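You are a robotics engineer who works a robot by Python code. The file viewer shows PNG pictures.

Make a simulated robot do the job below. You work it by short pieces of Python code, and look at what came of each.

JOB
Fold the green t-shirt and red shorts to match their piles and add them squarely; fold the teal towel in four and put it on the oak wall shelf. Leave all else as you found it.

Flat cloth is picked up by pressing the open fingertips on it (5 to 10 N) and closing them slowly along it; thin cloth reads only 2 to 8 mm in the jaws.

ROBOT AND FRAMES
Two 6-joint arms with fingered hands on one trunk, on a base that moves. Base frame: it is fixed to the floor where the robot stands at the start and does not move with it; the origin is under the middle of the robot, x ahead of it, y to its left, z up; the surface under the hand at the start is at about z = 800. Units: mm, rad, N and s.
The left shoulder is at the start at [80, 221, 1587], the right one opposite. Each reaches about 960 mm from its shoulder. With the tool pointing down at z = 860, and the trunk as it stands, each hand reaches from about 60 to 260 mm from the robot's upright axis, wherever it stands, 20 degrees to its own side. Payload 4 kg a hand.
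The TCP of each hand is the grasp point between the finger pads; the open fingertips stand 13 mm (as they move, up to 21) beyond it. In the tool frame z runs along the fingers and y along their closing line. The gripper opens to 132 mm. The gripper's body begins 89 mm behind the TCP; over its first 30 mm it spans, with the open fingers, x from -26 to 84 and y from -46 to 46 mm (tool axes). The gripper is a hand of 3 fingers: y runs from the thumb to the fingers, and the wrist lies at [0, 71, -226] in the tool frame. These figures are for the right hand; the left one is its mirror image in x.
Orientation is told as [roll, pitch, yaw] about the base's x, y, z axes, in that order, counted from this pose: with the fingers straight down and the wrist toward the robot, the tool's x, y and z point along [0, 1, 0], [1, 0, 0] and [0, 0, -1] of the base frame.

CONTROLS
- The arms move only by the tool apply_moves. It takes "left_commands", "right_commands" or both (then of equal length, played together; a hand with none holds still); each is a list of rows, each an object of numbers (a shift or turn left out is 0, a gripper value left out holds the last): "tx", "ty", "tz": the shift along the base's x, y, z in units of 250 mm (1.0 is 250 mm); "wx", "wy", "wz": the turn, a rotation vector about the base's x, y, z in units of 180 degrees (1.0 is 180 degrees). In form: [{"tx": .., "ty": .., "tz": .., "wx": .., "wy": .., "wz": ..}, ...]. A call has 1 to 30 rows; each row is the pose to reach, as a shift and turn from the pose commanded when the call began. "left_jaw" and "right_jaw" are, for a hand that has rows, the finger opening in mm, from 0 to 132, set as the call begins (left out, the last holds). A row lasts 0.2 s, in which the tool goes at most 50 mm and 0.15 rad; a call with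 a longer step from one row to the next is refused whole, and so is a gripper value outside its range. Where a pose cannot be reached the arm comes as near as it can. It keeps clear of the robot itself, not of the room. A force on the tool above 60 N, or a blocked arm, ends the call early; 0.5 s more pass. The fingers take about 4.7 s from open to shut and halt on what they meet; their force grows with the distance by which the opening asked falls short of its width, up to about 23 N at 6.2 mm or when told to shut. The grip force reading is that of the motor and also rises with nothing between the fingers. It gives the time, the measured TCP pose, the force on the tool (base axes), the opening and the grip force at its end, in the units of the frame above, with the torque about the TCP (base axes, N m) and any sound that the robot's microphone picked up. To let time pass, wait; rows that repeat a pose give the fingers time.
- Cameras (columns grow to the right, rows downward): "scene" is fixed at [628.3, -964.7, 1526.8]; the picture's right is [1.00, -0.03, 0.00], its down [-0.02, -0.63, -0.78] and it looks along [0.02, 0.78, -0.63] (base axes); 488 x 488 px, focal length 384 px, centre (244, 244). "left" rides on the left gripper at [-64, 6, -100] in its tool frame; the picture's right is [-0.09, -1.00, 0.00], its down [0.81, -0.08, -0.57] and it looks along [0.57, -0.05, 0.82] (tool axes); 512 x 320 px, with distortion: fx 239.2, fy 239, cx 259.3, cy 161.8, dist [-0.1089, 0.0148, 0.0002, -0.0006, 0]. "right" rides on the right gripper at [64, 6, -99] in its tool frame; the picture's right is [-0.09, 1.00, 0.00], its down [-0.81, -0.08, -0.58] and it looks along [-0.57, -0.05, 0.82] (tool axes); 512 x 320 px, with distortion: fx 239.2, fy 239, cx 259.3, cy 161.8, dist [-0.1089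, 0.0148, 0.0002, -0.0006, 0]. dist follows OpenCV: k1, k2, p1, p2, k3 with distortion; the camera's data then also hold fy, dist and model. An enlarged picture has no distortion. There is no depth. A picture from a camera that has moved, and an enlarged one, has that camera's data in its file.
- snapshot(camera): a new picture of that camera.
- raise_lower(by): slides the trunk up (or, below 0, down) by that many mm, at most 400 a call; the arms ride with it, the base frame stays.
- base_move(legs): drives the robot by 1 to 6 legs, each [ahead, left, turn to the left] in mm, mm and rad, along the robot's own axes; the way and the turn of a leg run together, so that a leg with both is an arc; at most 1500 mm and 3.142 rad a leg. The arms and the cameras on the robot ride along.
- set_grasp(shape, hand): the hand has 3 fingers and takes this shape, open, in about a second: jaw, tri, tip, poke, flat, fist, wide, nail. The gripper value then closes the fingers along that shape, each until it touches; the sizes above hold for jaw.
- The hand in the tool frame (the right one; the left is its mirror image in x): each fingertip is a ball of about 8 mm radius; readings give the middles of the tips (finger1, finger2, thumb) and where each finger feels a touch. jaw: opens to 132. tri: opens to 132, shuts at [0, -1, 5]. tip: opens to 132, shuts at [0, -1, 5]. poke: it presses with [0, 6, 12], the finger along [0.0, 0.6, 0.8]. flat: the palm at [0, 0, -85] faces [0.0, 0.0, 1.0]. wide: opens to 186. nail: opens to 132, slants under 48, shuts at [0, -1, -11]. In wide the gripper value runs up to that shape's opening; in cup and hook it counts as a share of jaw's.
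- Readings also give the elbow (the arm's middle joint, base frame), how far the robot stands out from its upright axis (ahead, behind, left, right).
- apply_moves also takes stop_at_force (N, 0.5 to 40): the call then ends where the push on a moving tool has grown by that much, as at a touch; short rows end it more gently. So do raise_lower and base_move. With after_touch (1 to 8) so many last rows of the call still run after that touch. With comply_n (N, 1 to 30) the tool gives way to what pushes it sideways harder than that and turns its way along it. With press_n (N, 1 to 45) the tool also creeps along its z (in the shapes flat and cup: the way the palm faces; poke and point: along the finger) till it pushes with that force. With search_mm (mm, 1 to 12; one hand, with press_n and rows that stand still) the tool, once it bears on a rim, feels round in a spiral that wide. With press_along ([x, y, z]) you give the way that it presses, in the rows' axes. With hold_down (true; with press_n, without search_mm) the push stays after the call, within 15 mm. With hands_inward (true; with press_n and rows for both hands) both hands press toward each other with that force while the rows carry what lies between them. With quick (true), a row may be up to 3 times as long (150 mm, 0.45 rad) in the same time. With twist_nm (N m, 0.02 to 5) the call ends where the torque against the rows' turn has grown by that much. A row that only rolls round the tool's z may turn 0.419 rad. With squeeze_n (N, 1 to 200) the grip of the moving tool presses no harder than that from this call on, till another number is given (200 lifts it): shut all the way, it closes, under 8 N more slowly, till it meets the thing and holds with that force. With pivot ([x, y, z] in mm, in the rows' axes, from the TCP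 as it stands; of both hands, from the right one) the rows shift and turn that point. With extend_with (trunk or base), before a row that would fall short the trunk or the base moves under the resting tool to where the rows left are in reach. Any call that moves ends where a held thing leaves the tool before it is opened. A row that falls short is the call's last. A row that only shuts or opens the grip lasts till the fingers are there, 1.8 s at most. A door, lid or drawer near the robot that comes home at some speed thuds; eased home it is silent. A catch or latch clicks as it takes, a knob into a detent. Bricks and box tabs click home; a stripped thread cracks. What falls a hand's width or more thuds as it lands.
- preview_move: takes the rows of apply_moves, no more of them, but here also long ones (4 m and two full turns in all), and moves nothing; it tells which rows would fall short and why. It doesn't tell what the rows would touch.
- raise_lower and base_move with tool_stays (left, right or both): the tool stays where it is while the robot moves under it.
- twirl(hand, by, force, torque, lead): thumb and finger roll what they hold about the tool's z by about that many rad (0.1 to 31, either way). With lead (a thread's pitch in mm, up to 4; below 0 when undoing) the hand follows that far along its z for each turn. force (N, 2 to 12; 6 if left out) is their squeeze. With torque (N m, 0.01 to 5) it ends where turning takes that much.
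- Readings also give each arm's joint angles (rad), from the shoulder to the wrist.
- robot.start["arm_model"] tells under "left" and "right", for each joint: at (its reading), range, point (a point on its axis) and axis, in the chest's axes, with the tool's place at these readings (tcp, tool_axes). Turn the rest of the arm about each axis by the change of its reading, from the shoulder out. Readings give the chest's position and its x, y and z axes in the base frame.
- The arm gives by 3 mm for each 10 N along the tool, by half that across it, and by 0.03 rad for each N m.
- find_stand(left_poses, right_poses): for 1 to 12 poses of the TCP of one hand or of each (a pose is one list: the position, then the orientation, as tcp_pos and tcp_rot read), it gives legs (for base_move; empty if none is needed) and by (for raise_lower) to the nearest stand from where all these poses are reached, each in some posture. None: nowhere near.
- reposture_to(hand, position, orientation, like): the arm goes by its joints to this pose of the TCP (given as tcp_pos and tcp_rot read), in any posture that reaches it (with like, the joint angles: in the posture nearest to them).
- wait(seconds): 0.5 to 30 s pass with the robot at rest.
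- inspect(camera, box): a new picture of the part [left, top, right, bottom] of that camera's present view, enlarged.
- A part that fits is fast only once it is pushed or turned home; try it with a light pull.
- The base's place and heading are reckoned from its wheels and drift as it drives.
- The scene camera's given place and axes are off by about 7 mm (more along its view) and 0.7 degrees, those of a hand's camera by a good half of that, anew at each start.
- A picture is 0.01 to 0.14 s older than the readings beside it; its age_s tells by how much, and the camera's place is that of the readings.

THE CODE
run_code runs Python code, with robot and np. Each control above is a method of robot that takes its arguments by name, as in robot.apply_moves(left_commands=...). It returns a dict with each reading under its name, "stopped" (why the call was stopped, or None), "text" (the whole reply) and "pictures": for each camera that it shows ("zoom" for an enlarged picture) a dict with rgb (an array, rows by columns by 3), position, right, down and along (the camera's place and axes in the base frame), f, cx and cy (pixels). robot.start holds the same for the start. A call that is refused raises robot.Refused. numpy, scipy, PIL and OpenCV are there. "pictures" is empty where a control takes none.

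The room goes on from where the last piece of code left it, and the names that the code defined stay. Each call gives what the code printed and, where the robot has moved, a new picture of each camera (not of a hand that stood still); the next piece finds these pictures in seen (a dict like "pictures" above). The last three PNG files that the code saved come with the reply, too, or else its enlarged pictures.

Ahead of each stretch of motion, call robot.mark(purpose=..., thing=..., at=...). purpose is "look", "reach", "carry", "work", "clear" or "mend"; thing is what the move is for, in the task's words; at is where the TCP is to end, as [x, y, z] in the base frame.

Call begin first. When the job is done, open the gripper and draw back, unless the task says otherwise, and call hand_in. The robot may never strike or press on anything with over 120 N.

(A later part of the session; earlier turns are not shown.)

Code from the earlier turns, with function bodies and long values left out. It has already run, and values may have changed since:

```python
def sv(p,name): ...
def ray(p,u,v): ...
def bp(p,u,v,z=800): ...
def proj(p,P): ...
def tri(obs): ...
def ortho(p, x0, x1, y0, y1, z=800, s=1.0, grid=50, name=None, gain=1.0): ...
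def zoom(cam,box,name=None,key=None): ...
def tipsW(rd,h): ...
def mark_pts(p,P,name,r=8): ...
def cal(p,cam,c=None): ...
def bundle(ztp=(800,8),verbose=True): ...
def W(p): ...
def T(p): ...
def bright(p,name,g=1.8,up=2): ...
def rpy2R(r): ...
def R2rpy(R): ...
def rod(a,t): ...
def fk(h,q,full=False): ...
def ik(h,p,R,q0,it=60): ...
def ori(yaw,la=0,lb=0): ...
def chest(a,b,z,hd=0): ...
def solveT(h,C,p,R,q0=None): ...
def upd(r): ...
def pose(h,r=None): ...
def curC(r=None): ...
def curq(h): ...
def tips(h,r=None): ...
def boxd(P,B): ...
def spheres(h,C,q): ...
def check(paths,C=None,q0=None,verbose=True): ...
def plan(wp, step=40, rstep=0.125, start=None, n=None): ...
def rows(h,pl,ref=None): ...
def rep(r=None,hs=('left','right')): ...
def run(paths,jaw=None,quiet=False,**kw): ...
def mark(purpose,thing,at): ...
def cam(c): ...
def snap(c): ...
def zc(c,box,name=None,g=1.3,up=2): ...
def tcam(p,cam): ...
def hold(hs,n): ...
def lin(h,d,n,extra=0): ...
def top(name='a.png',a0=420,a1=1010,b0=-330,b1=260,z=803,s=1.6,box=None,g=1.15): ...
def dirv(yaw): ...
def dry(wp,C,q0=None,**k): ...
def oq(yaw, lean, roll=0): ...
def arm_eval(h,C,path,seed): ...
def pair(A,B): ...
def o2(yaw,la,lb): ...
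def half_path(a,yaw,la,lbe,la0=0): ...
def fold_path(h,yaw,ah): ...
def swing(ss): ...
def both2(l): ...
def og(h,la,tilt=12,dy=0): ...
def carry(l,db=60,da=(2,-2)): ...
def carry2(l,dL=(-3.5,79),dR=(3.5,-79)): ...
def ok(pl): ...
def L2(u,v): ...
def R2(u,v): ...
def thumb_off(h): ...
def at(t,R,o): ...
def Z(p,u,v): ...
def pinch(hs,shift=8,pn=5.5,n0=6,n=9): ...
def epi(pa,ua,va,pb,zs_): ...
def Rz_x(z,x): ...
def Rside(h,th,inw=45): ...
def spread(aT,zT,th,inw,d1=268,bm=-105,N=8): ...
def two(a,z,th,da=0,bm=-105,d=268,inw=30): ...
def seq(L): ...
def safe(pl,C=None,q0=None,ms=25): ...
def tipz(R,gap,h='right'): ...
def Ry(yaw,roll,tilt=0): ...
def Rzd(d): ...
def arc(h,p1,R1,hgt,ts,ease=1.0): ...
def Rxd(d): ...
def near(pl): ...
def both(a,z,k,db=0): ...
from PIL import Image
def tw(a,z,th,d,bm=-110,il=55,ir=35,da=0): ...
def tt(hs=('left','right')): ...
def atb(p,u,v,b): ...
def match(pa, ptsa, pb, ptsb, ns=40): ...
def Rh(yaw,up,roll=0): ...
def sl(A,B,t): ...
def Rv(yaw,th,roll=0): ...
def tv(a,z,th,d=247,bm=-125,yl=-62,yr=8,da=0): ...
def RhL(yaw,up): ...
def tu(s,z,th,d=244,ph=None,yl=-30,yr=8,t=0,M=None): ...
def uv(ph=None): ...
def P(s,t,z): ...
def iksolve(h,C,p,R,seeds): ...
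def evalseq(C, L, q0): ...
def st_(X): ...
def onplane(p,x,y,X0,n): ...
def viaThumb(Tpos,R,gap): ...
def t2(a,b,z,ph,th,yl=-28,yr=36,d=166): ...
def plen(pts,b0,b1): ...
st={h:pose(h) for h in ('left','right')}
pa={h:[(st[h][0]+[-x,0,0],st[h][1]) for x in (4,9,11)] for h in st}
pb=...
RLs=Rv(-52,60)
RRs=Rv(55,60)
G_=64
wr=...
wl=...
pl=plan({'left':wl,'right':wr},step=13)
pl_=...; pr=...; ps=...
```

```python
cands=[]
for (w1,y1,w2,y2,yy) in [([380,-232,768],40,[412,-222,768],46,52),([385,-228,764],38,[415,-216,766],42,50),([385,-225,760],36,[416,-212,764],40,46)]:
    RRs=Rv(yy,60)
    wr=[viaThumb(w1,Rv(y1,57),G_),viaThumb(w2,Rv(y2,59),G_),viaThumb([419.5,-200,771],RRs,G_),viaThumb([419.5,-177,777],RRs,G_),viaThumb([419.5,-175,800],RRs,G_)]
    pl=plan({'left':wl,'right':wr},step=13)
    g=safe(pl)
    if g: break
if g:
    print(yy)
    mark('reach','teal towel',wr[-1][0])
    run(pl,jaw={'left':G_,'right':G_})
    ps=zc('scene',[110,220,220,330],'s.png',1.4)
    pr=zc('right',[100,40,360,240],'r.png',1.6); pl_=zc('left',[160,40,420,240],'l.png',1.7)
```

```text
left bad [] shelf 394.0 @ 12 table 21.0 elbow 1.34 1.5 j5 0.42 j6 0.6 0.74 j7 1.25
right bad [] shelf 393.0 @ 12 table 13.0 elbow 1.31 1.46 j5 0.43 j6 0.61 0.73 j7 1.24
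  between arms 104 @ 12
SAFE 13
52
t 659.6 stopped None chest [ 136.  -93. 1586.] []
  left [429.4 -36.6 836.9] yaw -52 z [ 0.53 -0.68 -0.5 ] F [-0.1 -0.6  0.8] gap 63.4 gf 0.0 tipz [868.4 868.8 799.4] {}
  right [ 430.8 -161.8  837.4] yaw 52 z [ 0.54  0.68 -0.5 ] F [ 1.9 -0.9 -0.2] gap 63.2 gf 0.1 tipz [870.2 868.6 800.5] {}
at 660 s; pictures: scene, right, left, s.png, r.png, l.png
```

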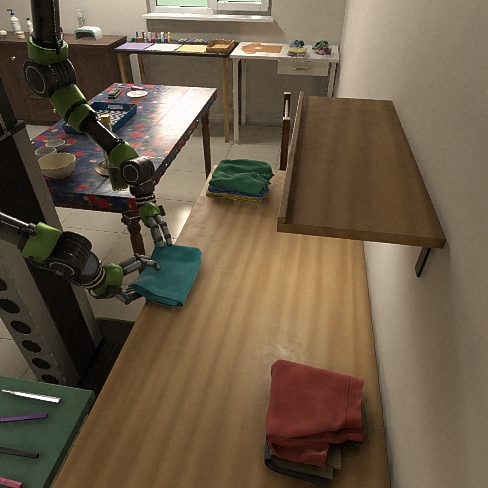

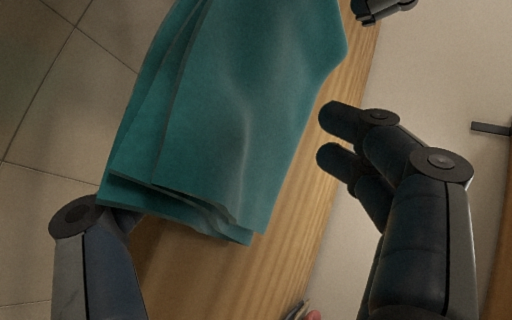

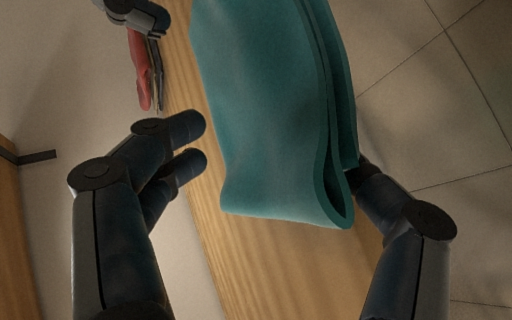

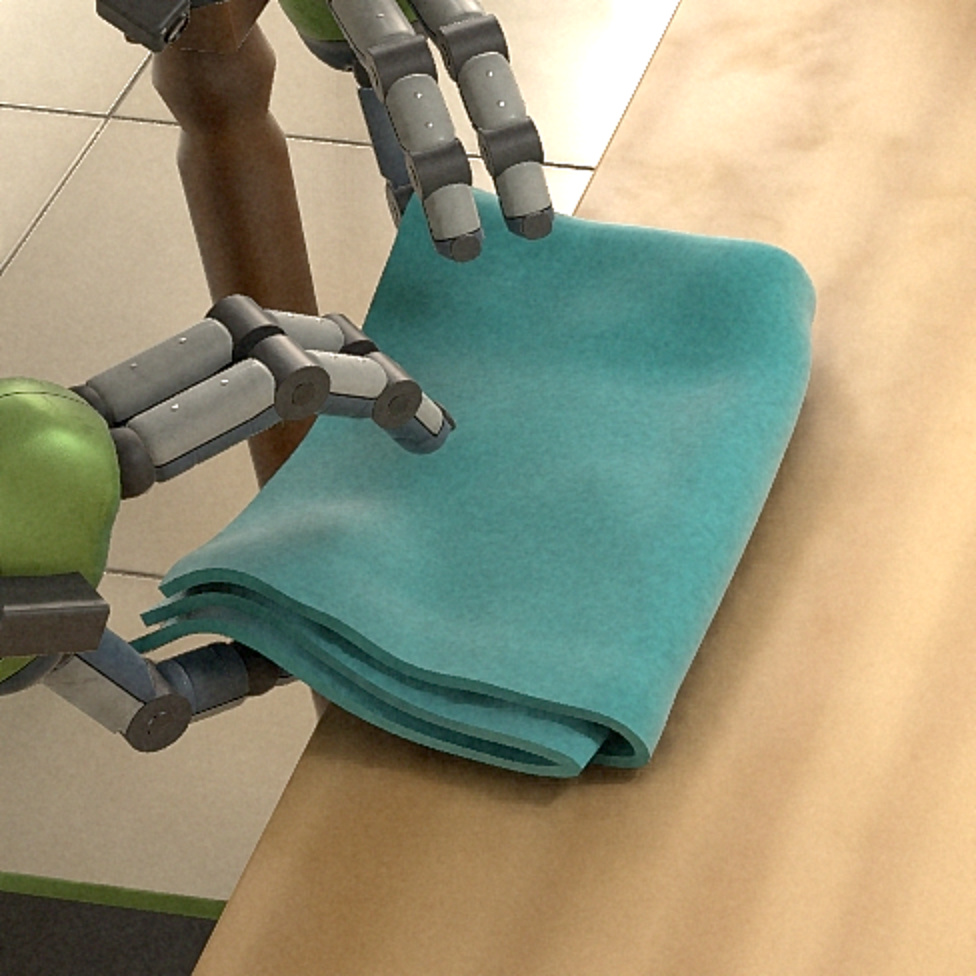

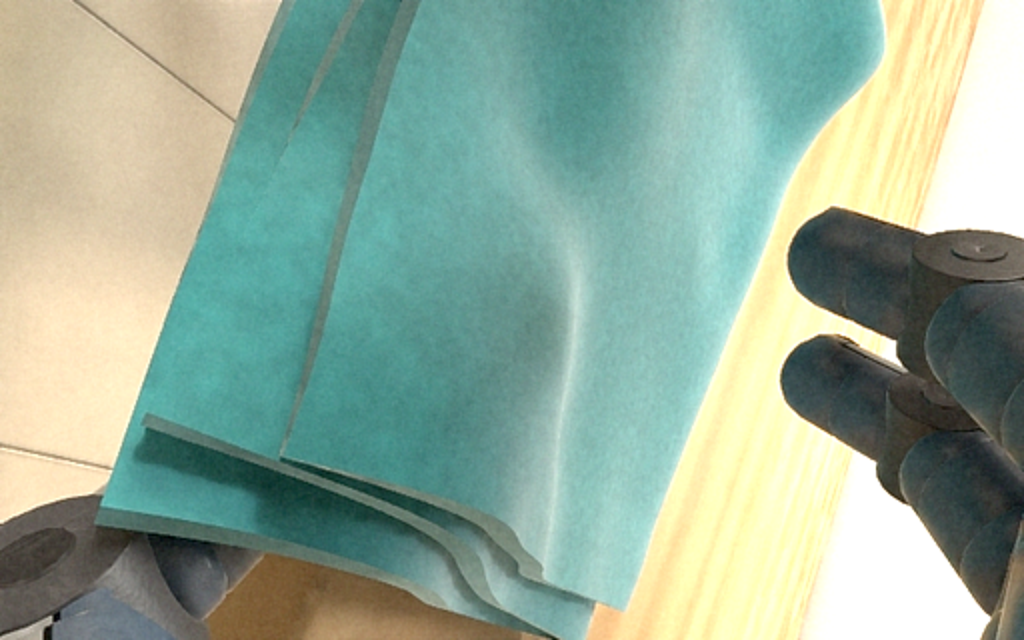

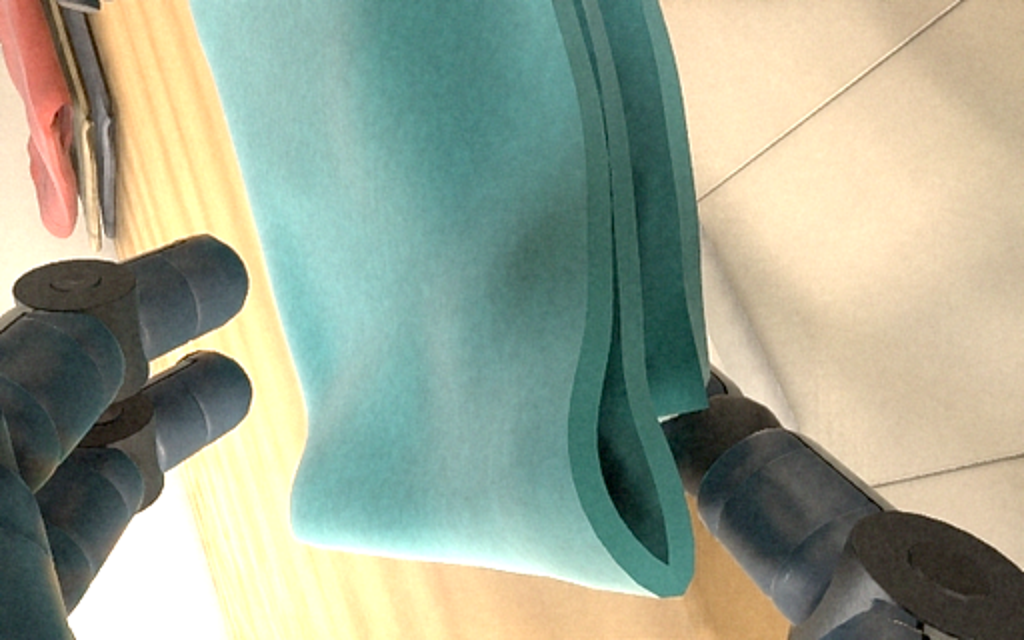

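```python
st={h:pose(h) for h in ('left','right')}
ex={'left':np.array([-1,1,4.]),'right':np.array([-2,-4,4.])}
pl={h:[(st[h][0]+(-st[h][1][:,1]*25+ex[h])*min(1,(i+0.5)/10),st[h][1]) for i in range(14)] for h in st}
run(pl,jaw={'left':0,'right':0}); tt()
ps=zc('scene',[110,220,220,330],'s.png',1.4)
pr=zc('right',[130,40,390,240],'r.png',1.7); pl_=zc('left',[130,40,390,240],'l.png',1.8)
```

```text
t 663.0 stopped None chest [ 136.  -93. 1586.] []
  left [421.7 -27.3 819.5] yaw -52 z [ 0.54 -0.68 -0.5 ] F [ 0.9 -6.3  3.1] gap 0.8 gf 22.8 tipz [827.  826.6 808.5] {}
  right [ 421.6 -174.6  820. ] yaw 52 z [ 0.54  0.68 -0.5 ] F [2.6 4.9 1.1] gap 2.2 gf 22.6 tipz [828.9 826.9 807.7] {}
left tips tool [[-11.9, 12.8, 7.3], [11.9, 12.1, 7.0], [0.0, -9.9, 4.9]]
right tips tool [[12.0, 13.5, 5.6], [-12.4, 11.4, 6.1], [-0.4, -11.2, 5.1]]
at 663 s; pictures: scene, right, left, s.png, r.png, l.png
```

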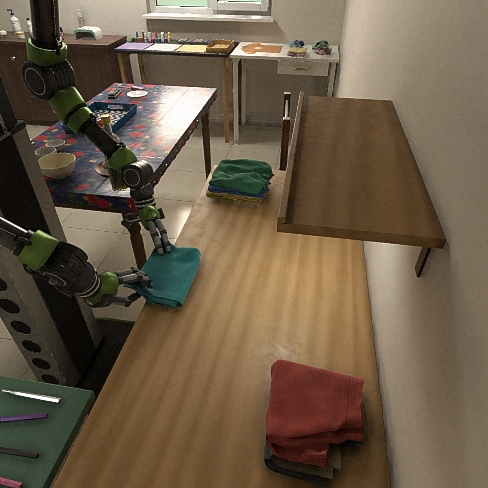

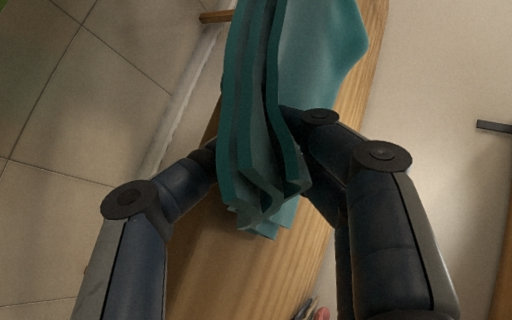

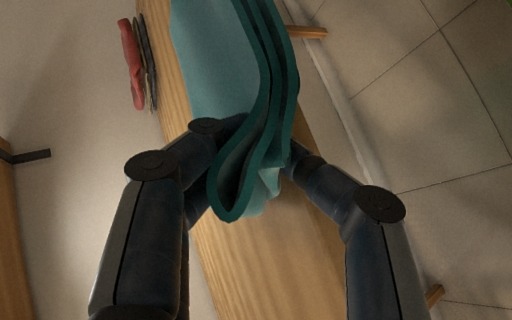

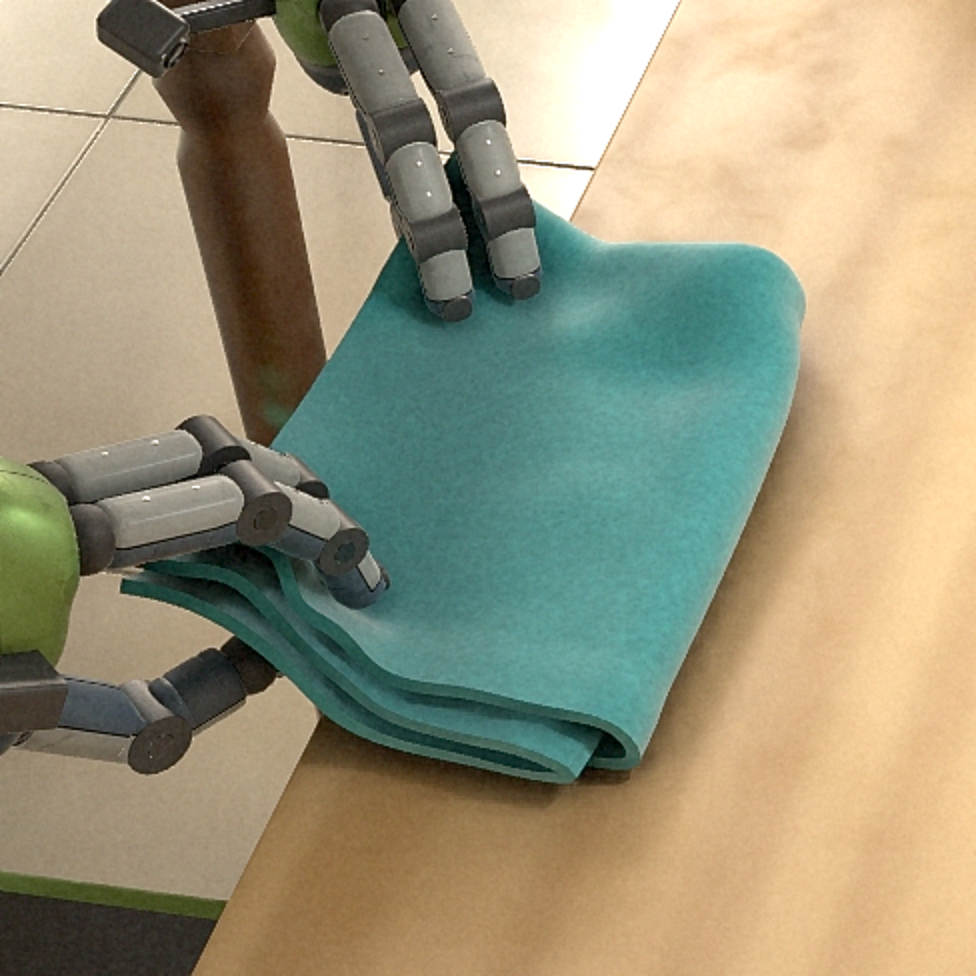

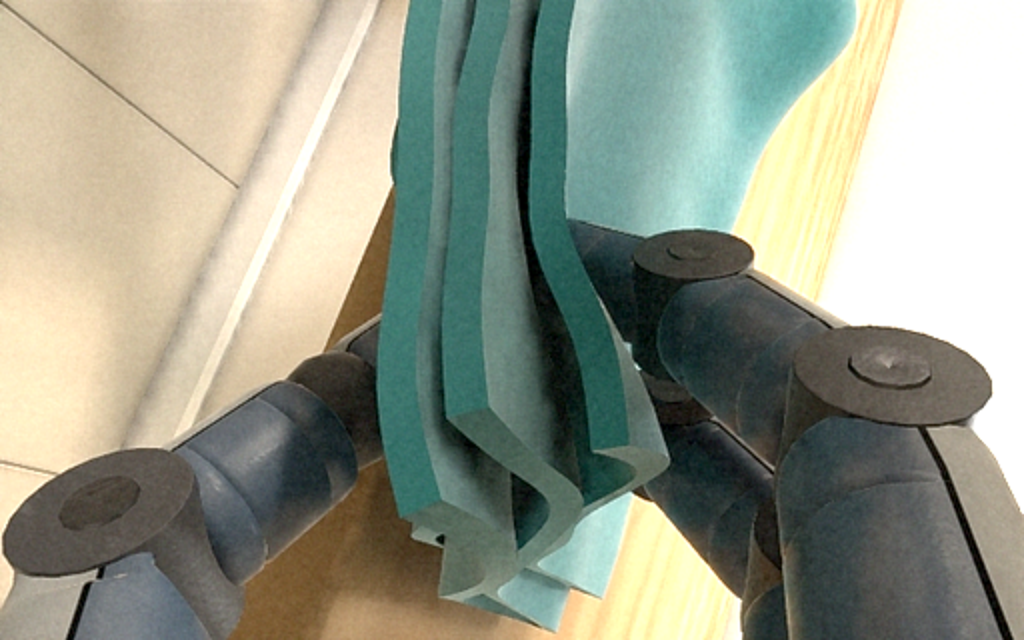

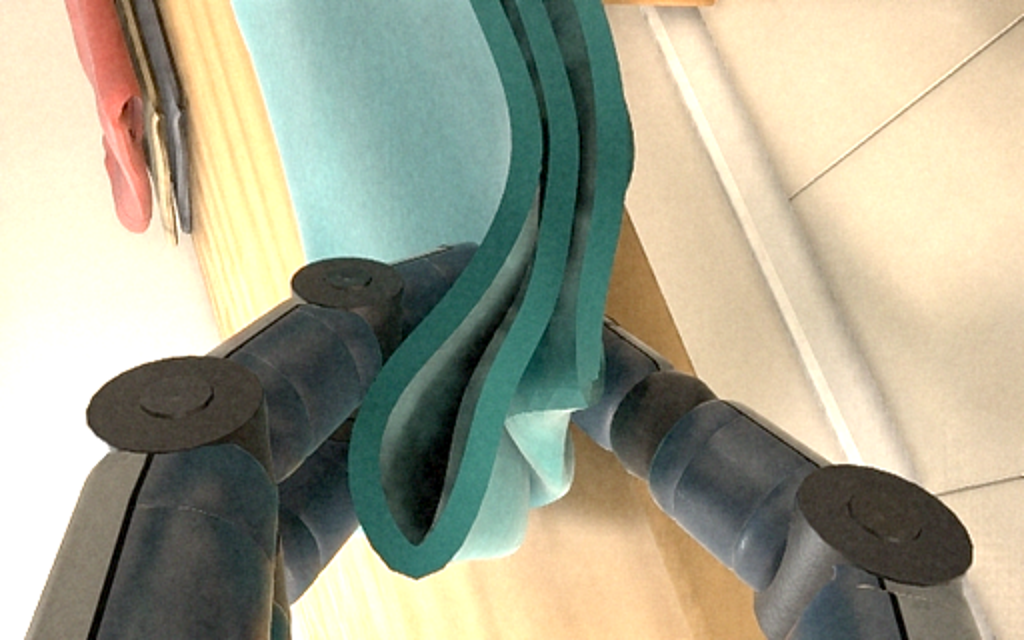

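```python
def t3(a,z,th,yw=48,b=-100,d=143): return t2(a,b,z,0,th,-yw,yw,d)
L=[t3(440,865,60,51),t3(500,960,64,49),t3(580,1140,74),t3(620,1300,82),t3(690,1372,84)]
pl=plan(seq(L),step=38)
print(near(pl))
if safe(pl):
    mark('carry','teal towel',[835,-100,1234])
    run(pl); tt()
    ps=zc('scene',[170,20,350,200],'s.png',1.6)
```

```text
(95, 'f', 'f', 1)
left bad [] shelf 155.0 @ 13 table 45.0 elbow 1.46 2.43 j5 0.57 j6 0.71 1.86 j7 0.84
right bad [] shelf 155.0 @ 13 table 45.0 elbow 1.46 2.44 j5 0.61 j6 0.75 1.88 j7 1.02
  between arms 122 @ 1
SAFE 19
t 667.4 stopped None chest [ 139.  -93. 1586.] []
  left [ 689.3  -27.1 1372.1] yaw -47 z [ 0.67 -0.74 -0.11] F [ 0.9 -1.9  0.8] gap 1.6 gf 22.3 tipz [1384.  1384.1 1363.8] {}
  right [ 689.1 -172.2 1371.9] yaw 47 z [ 0.66  0.74 -0.11] F [ 2.8 -1.   0.2] gap 3.4 gf 23.4 tipz [1384.7 1383.4 1362.1] {}
left tips tool [[-11.9, 12.8, 7.3], [12.2, 12.8, 5.9], [0.1, -8.0, 3.5]]
right tips tool [[12.0, 13.5, 5.6], [-12.2, 12.4, 7.3], [-0.1, -9.6, 2.6]]
at 668 s; pictures: scene, right, left, s.png
```

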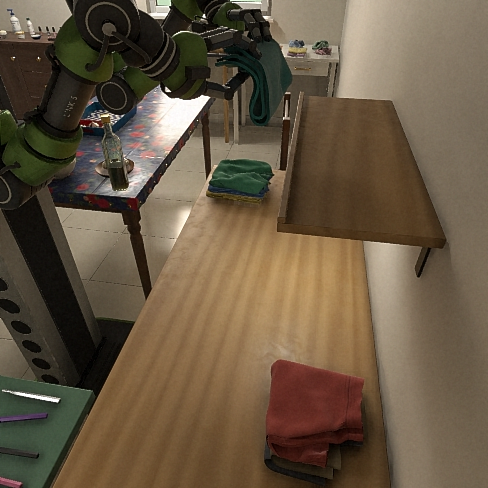

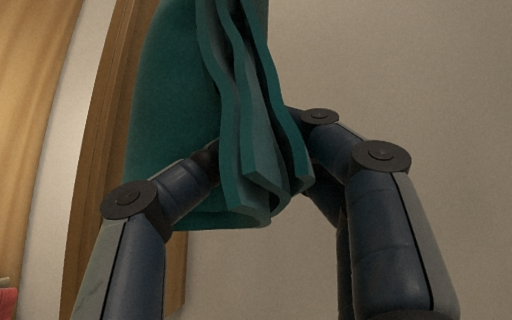

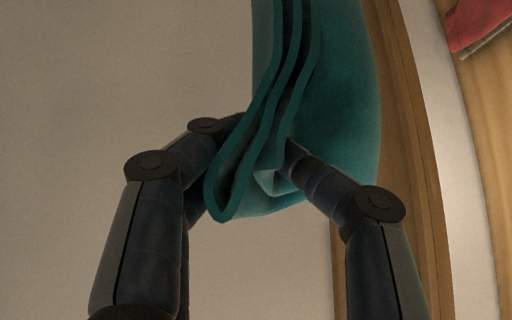

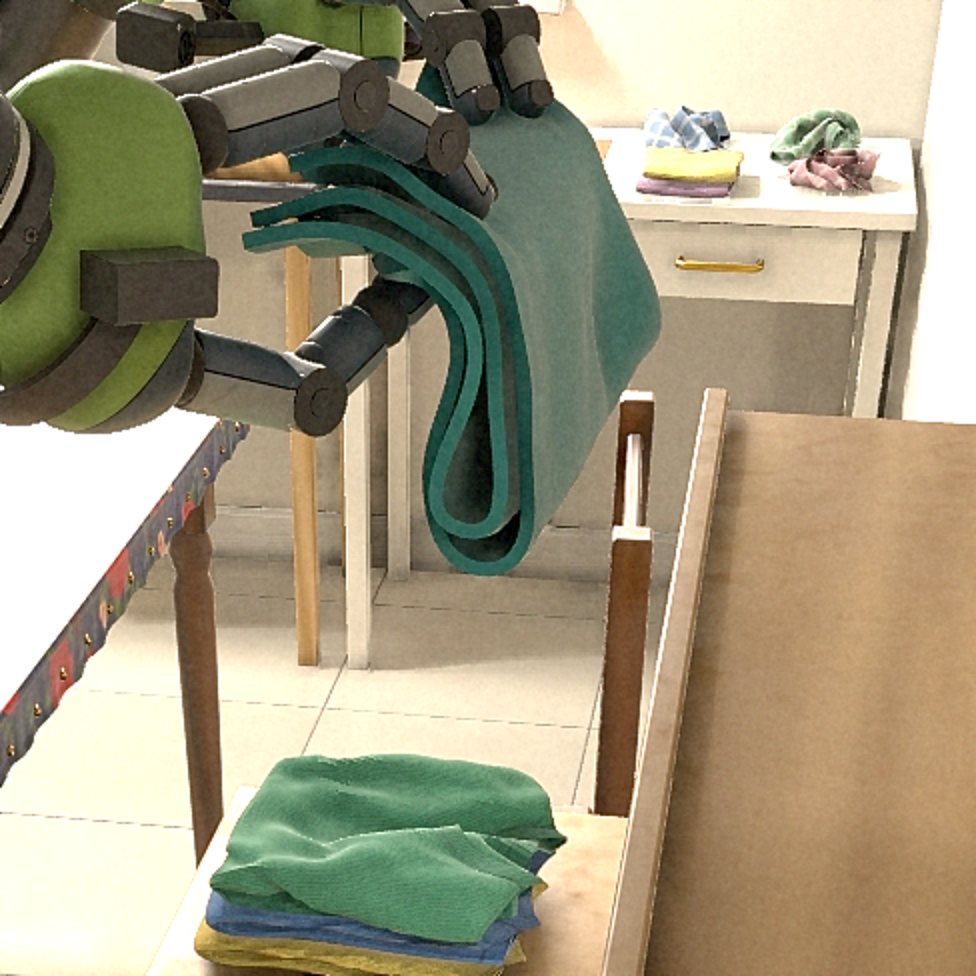

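```python
print('loop',[atb(ps,487,575,b).round().tolist() for b in (-215,-205,-195)],'left',[atb(ps,660,325,b).round().tolist() for b in (-15,0,10)],'tip',atb(ps,245,243,-212).round())
S=snap('scene')
for x,y in [(444,240),(392,101),(418,170),(286,223),(303,97)]: print((x,y),bp(S,x,y,1198.5).round())
L=[t3(830,1362,84),t3(905,1338,82),t3(905,1305,78),t3(872,1288,72),t3(852,1262,65),t3(846,1240,59)]
pl=plan(seq(L),step=26); print(near(pl)); safe(pl,ms=5)
```

```text
loop [[719.0, -215.0, 1284.0], [718.0, -205.0, 1280.0], [717.0, -195.0, 1276.0]] left [[757.0, -15.0, 1303.0], [756.0, 0.0, 1299.0], [756.0, 10.0, 1296.0]] tip [ 648. -212. 1375.]
(444, 240) [ 999. -368. 1198.]
(392, 101) [1005.  218. 1198.]
(418, 170) [1001. -160. 1198.]
(286, 223) [ 780. -363. 1198.]
(303, 97) [ 778.  215. 1198.]
(95, 'f', 'f', 14)
left bad [] shelf 15.0 @ 14 table 348.0 elbow 1.5 2.29 j5 0.57 j6 1.58 1.86 j7 0.7
right bad [] shelf 15.0 @ 14 table 348.0 elbow 1.52 2.3 j5 0.61 j6 1.6 1.87 j7 0.72
  between arms 120 @ 14
SAFE 15
at 668 s; pictures: scene
```

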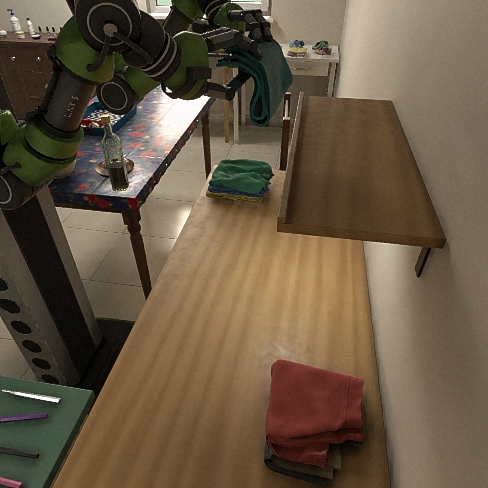

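```python
L=[t3(830,1358,84),t3(910,1330,82),t3(912,1291,79),t3(886,1279,73),t3(864,1260,66),t3(853,1243,59)]
pl=plan(seq(L),step=22)
if safe(pl,ms=5):
    mark('carry','teal towel',pl['right'][-1][0])
    run(pl); tt()
    ps=zc('scene',[280,80,420,220],'s.png',1.7)
```

```text
left bad [] shelf 18.0 @ 17 table 348.0 elbow 1.46 2.3 j5 0.57 j6 1.53 1.86 j7 0.72
right bad [] shelf 18.0 @ 17 table 347.0 elbow 1.48 2.31 j5 0.61 j6 1.55 1.87 j7 0.75
  between arms 120 @ 17
SAFE 18
t 672.8 stopped None chest [ 141.  -93. 1586.] []
  left [ 852.3  -28.6 1242.6] yaw -48 z [ 0.58 -0.64 -0.51] F [ 0.5 -2.3  2.3] gap 1.4 gf 23.5 tipz [1250.6 1249.6 1232.6] {}
  right [ 852.6 -172.1 1242.6] yaw 48 z [ 0.57  0.64 -0.51] F [2.5 0.7 0.2] gap 3.4 gf 22.8 tipz [1250.  1249.6 1230.9] {}
left tips tool [[-12.2, 12.6, 5.5], [12.0, 11.3, 5.4], [-0.4, -8.8, 4.8]]
right tips tool [[11.6, 12.3, 6.1], [-12.7, 11.7, 6.0], [0.3, -11.2, 4.0]]
at 673 s; pictures: scene, right, left, s.png
```

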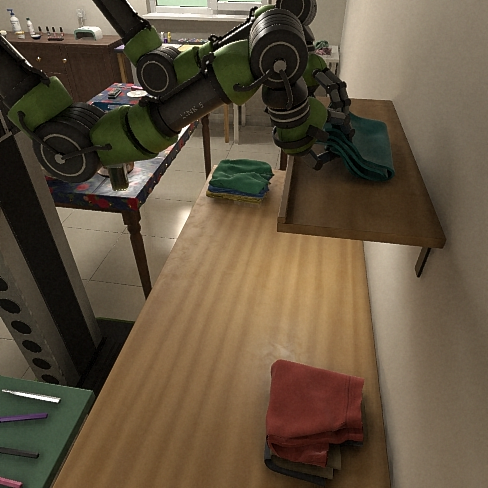

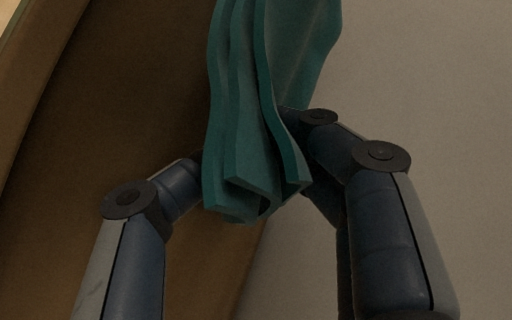

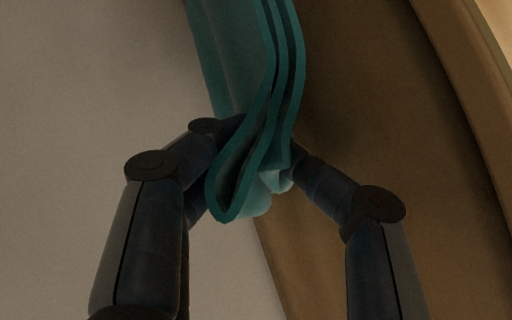

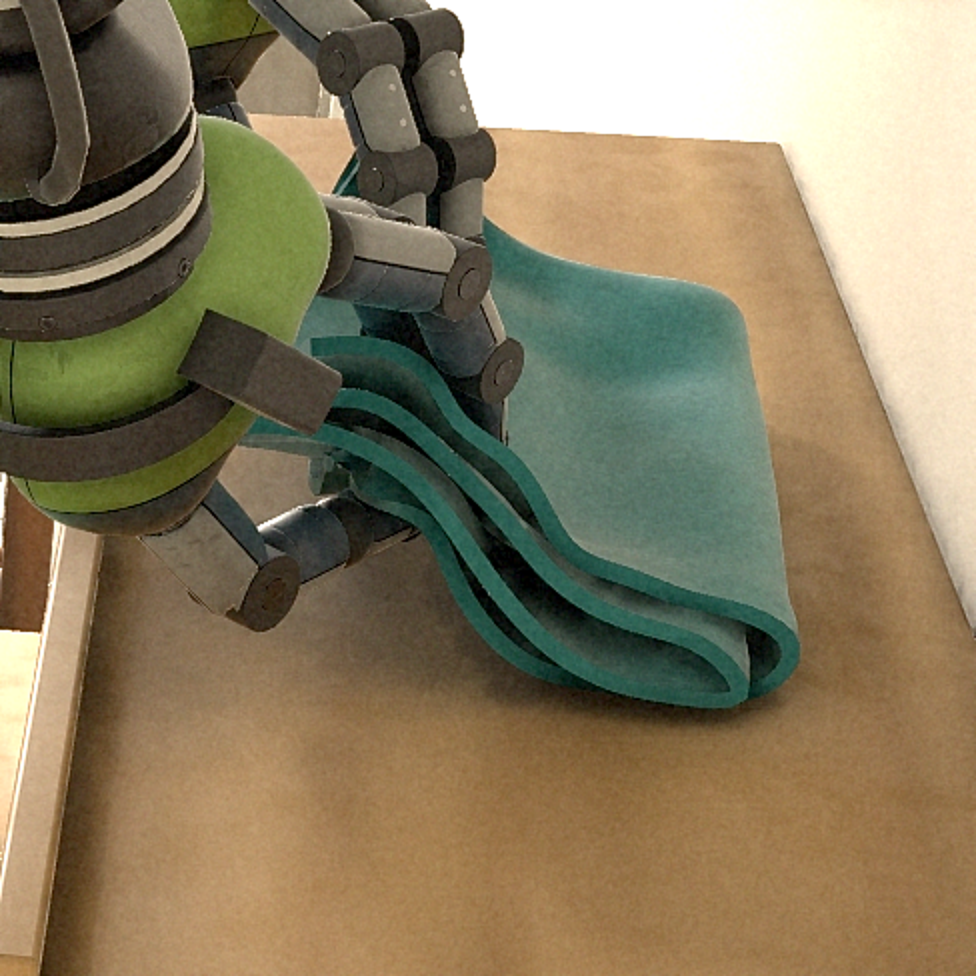

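```python
e=t3(846,1242,58)
pa=plan(seq([e]),n=2); pa={h:pa[h]+[pa[h][-1]]*3 for h in pa}
o={'left':(e['left'][0]+[-6,58,0],e['left'][1]),'right':(e['right'][0]+[-6,-62,0],e['right'][1])}
up={'left':(o['left'][0]+[-22,14,50],Rv(-46,66)),'right':(o['right'][0]+[-22,-14,50],Rv(46,66))}
pb=plan(seq([o,up]),step=15,start={h:pa[h][-1] for h in pa})
pl={h:pa[h]+pb[h] for h in pa}
if safe(pl,ms=5):
    mark('clear','teal towel',up['right'][0])
    run(pl,jaw={'left':26,'right':26})
    ps=zc('scene',[280,80,420,220],'s.png',1.7)
```

```text
left bad [] shelf 18.0 @ 9 table 386.0 elbow 1.59 1.82 j5 0.37 j6 1.86 1.93 j7 0.75
right bad [] shelf 18.0 @ 9 table 386.0 elbow 1.61 1.83 j5 0.39 j6 1.88 1.95 j7 0.79
  between arms 120 @ 1
SAFE 15
t 676.5 stopped None chest [ 141.  -93. 1586.] []
  left [ 818.6   43.7 1292. ] yaw -46 z [ 0.63 -0.66 -0.41] F [ 0.7 -0.3  1.4] gap 26.4 gf 0.1 tipz [1309.9 1309.  1269.9] {}
  right [ 818.1 -247.5 1292.3] yaw 45 z [ 0.63  0.66 -0.41] F [ 2.1 -1.   0. ] gap 26.4 gf 0.1 tipz [1309.6 1309.3 1270.1] {}
at 677 s; pictures: scene, right, left, s.png
```

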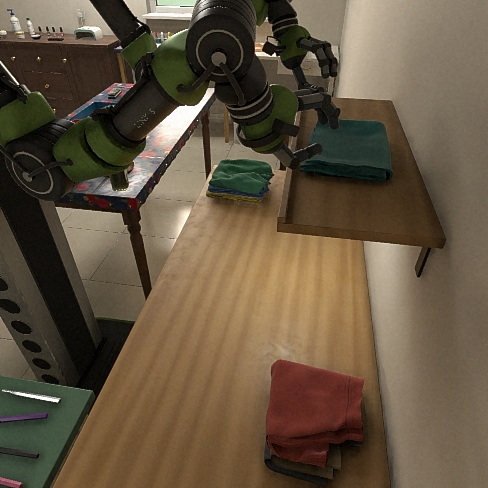

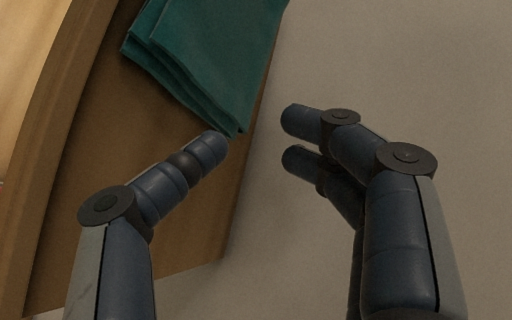

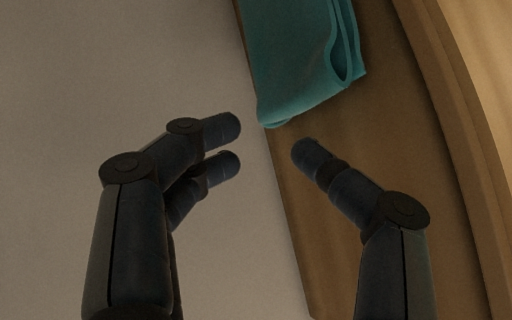

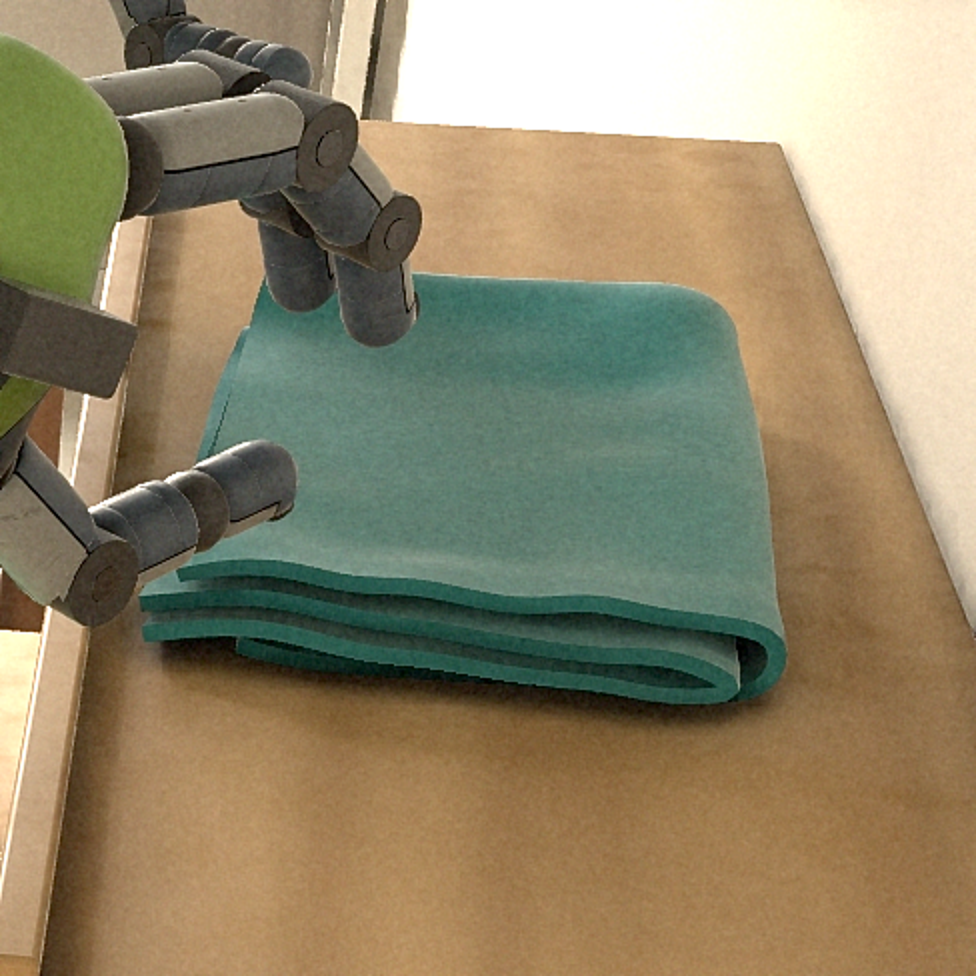

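```python
pl=plan({'left':[([720,75,1305],Rv(-38,72)),([600,100,1250],Rv(-25,74))],'right':[([720,-270,1305],Rv(38,72)),([600,-290,1250],Rv(25,74))]},step=40)
if safe(pl):
    mark('clear','teal towel',pl['right'][-1][0])
    run(pl,jaw={'left':60,'right':60})
    p1=zc('scene',[280,80,420,220]); ortho(p1,750,1020,-260,60,z=1212,s=2.5,name='t.png',gain=1.8)
    p2=zc('scene',[195,140,285,215],'sh.png',1.3)
    p3=zc('scene',[245,345,385,485],'so.png',1.3)
```

```text
left bad [(1, np.float64(0.01))] shelf 71.0 @ 0 table 334.0 elbow 1.91 2.51 j5 0.43 j6 1.68 1.96 j7 0.67
right bad [(0, np.float64(0.0)), (1, np.float64(0.02)), (2, np.float64(0.01))] shelf 71.0 @ 0 table 334.0 elbow 1.92 2.52 j5 0.45 j6 1.69 1.96 j7 0.7
  between arms 241 @ 7
SAFE 8
t 678.7 stopped None chest [ 138.  -93. 1586.] []
  left [ 599.1  100.5 1250.2] yaw -26 z [ 0.87 -0.4  -0.27] F [0.  0.5 0.8] gap 59.4 gf 0.1 tipz [1285.8 1285.5 1211.7] {}
  right [ 599.4 -290.  1250.4] yaw 26 z [ 0.87  0.4  -0.28] F [ 2.6 -0.8  0.1] gap 59.6 gf 0.0 tipz [1285.4 1285.5 1212.6] {}
at 679 s; pictures: scene, right, left, t.png, sh.png, so.png
```

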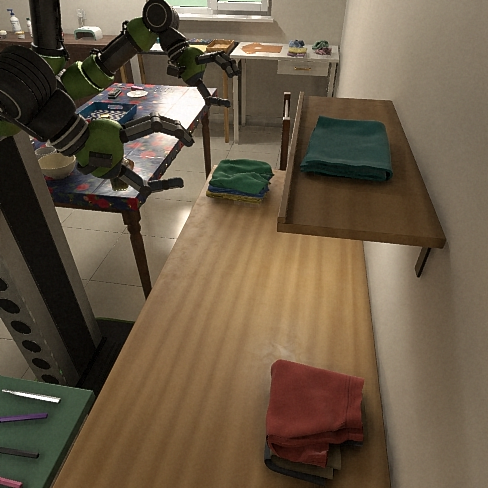

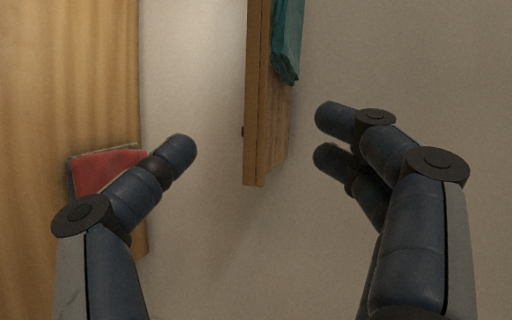

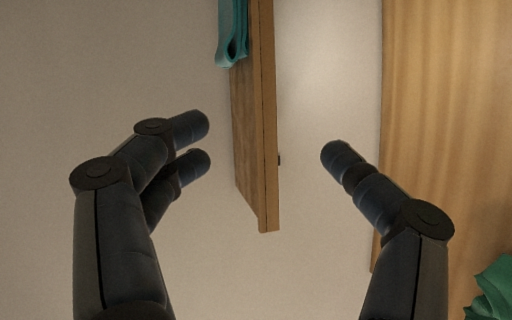

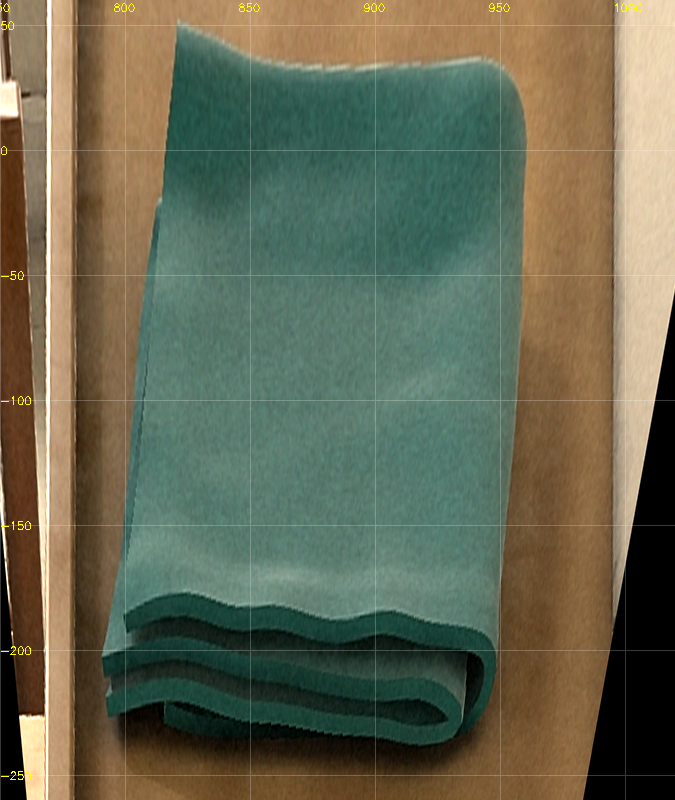

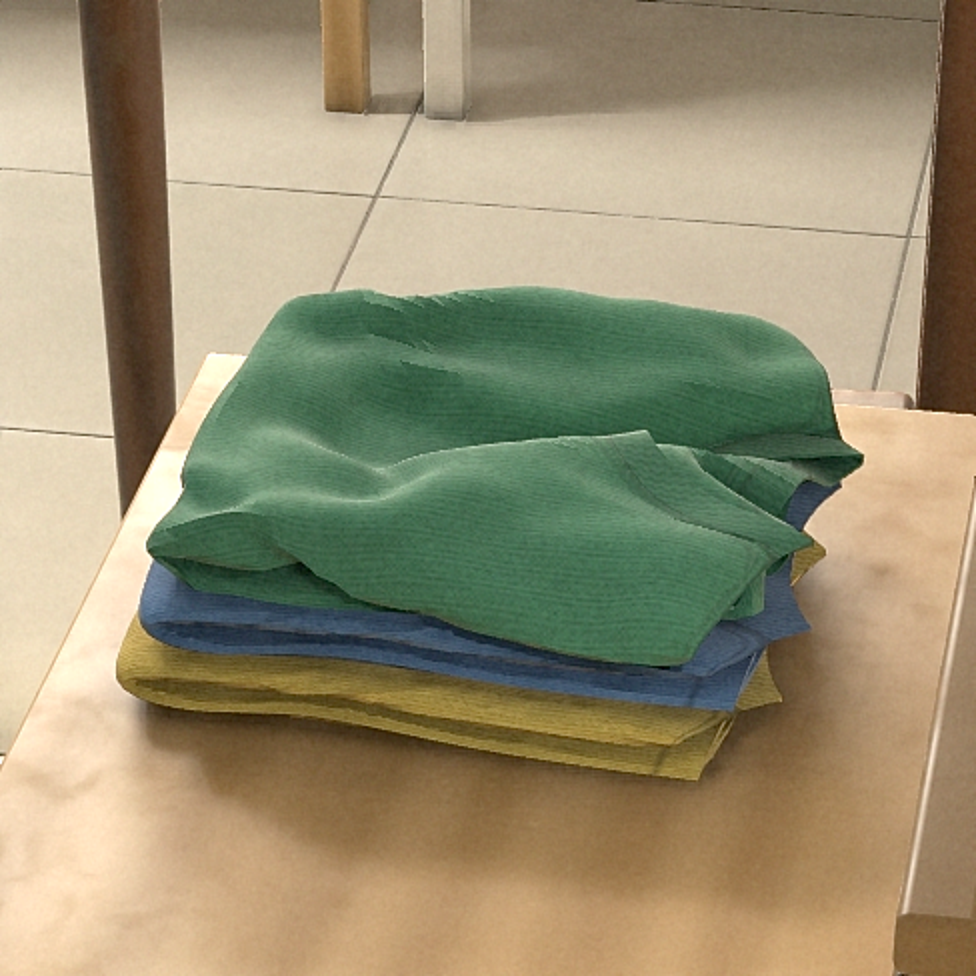

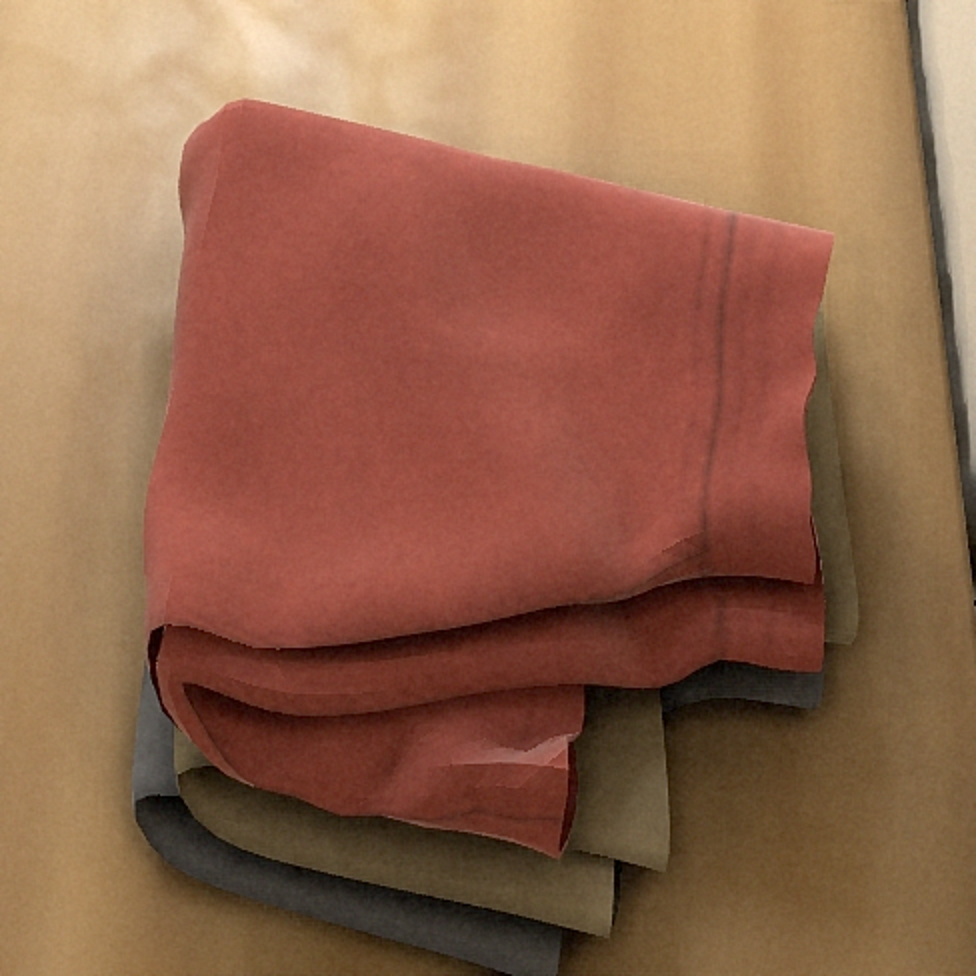

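```python
a=robot.start['pictures']['scene']['rgb']; b=snap('scene')['rgb']
Image.fromarray(np.concatenate([a,b],1)).resize((1708,854),Image.LANCZOS).save('cmp.png')
```

```text
at 679 s; pictures: cmp.png
```

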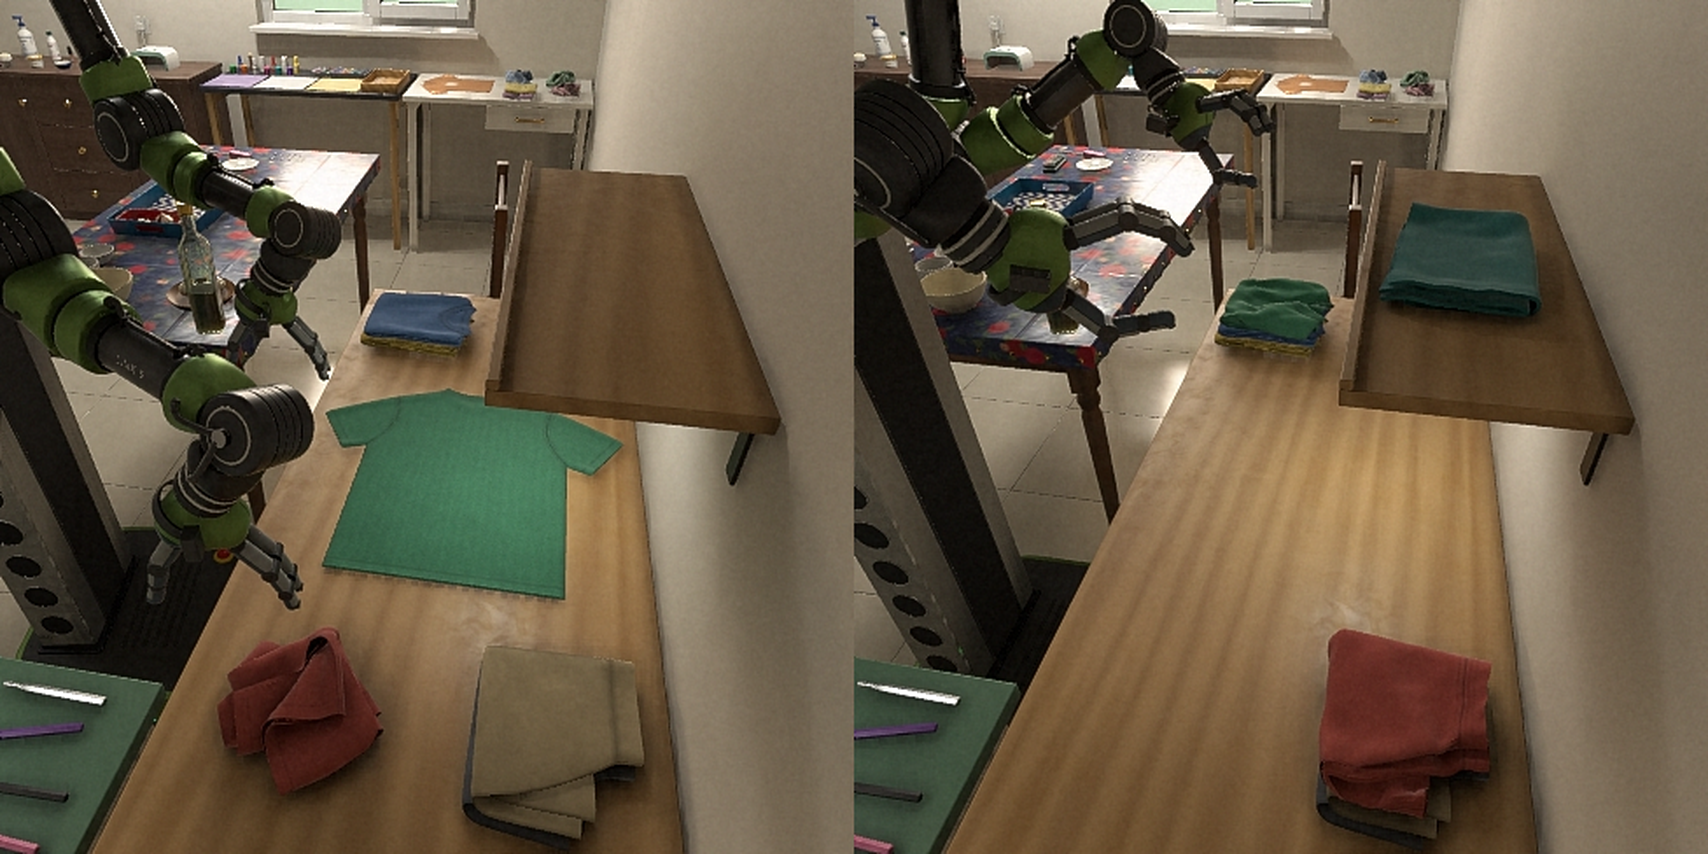

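Request:
hand_in()

```text
Handed in.
```

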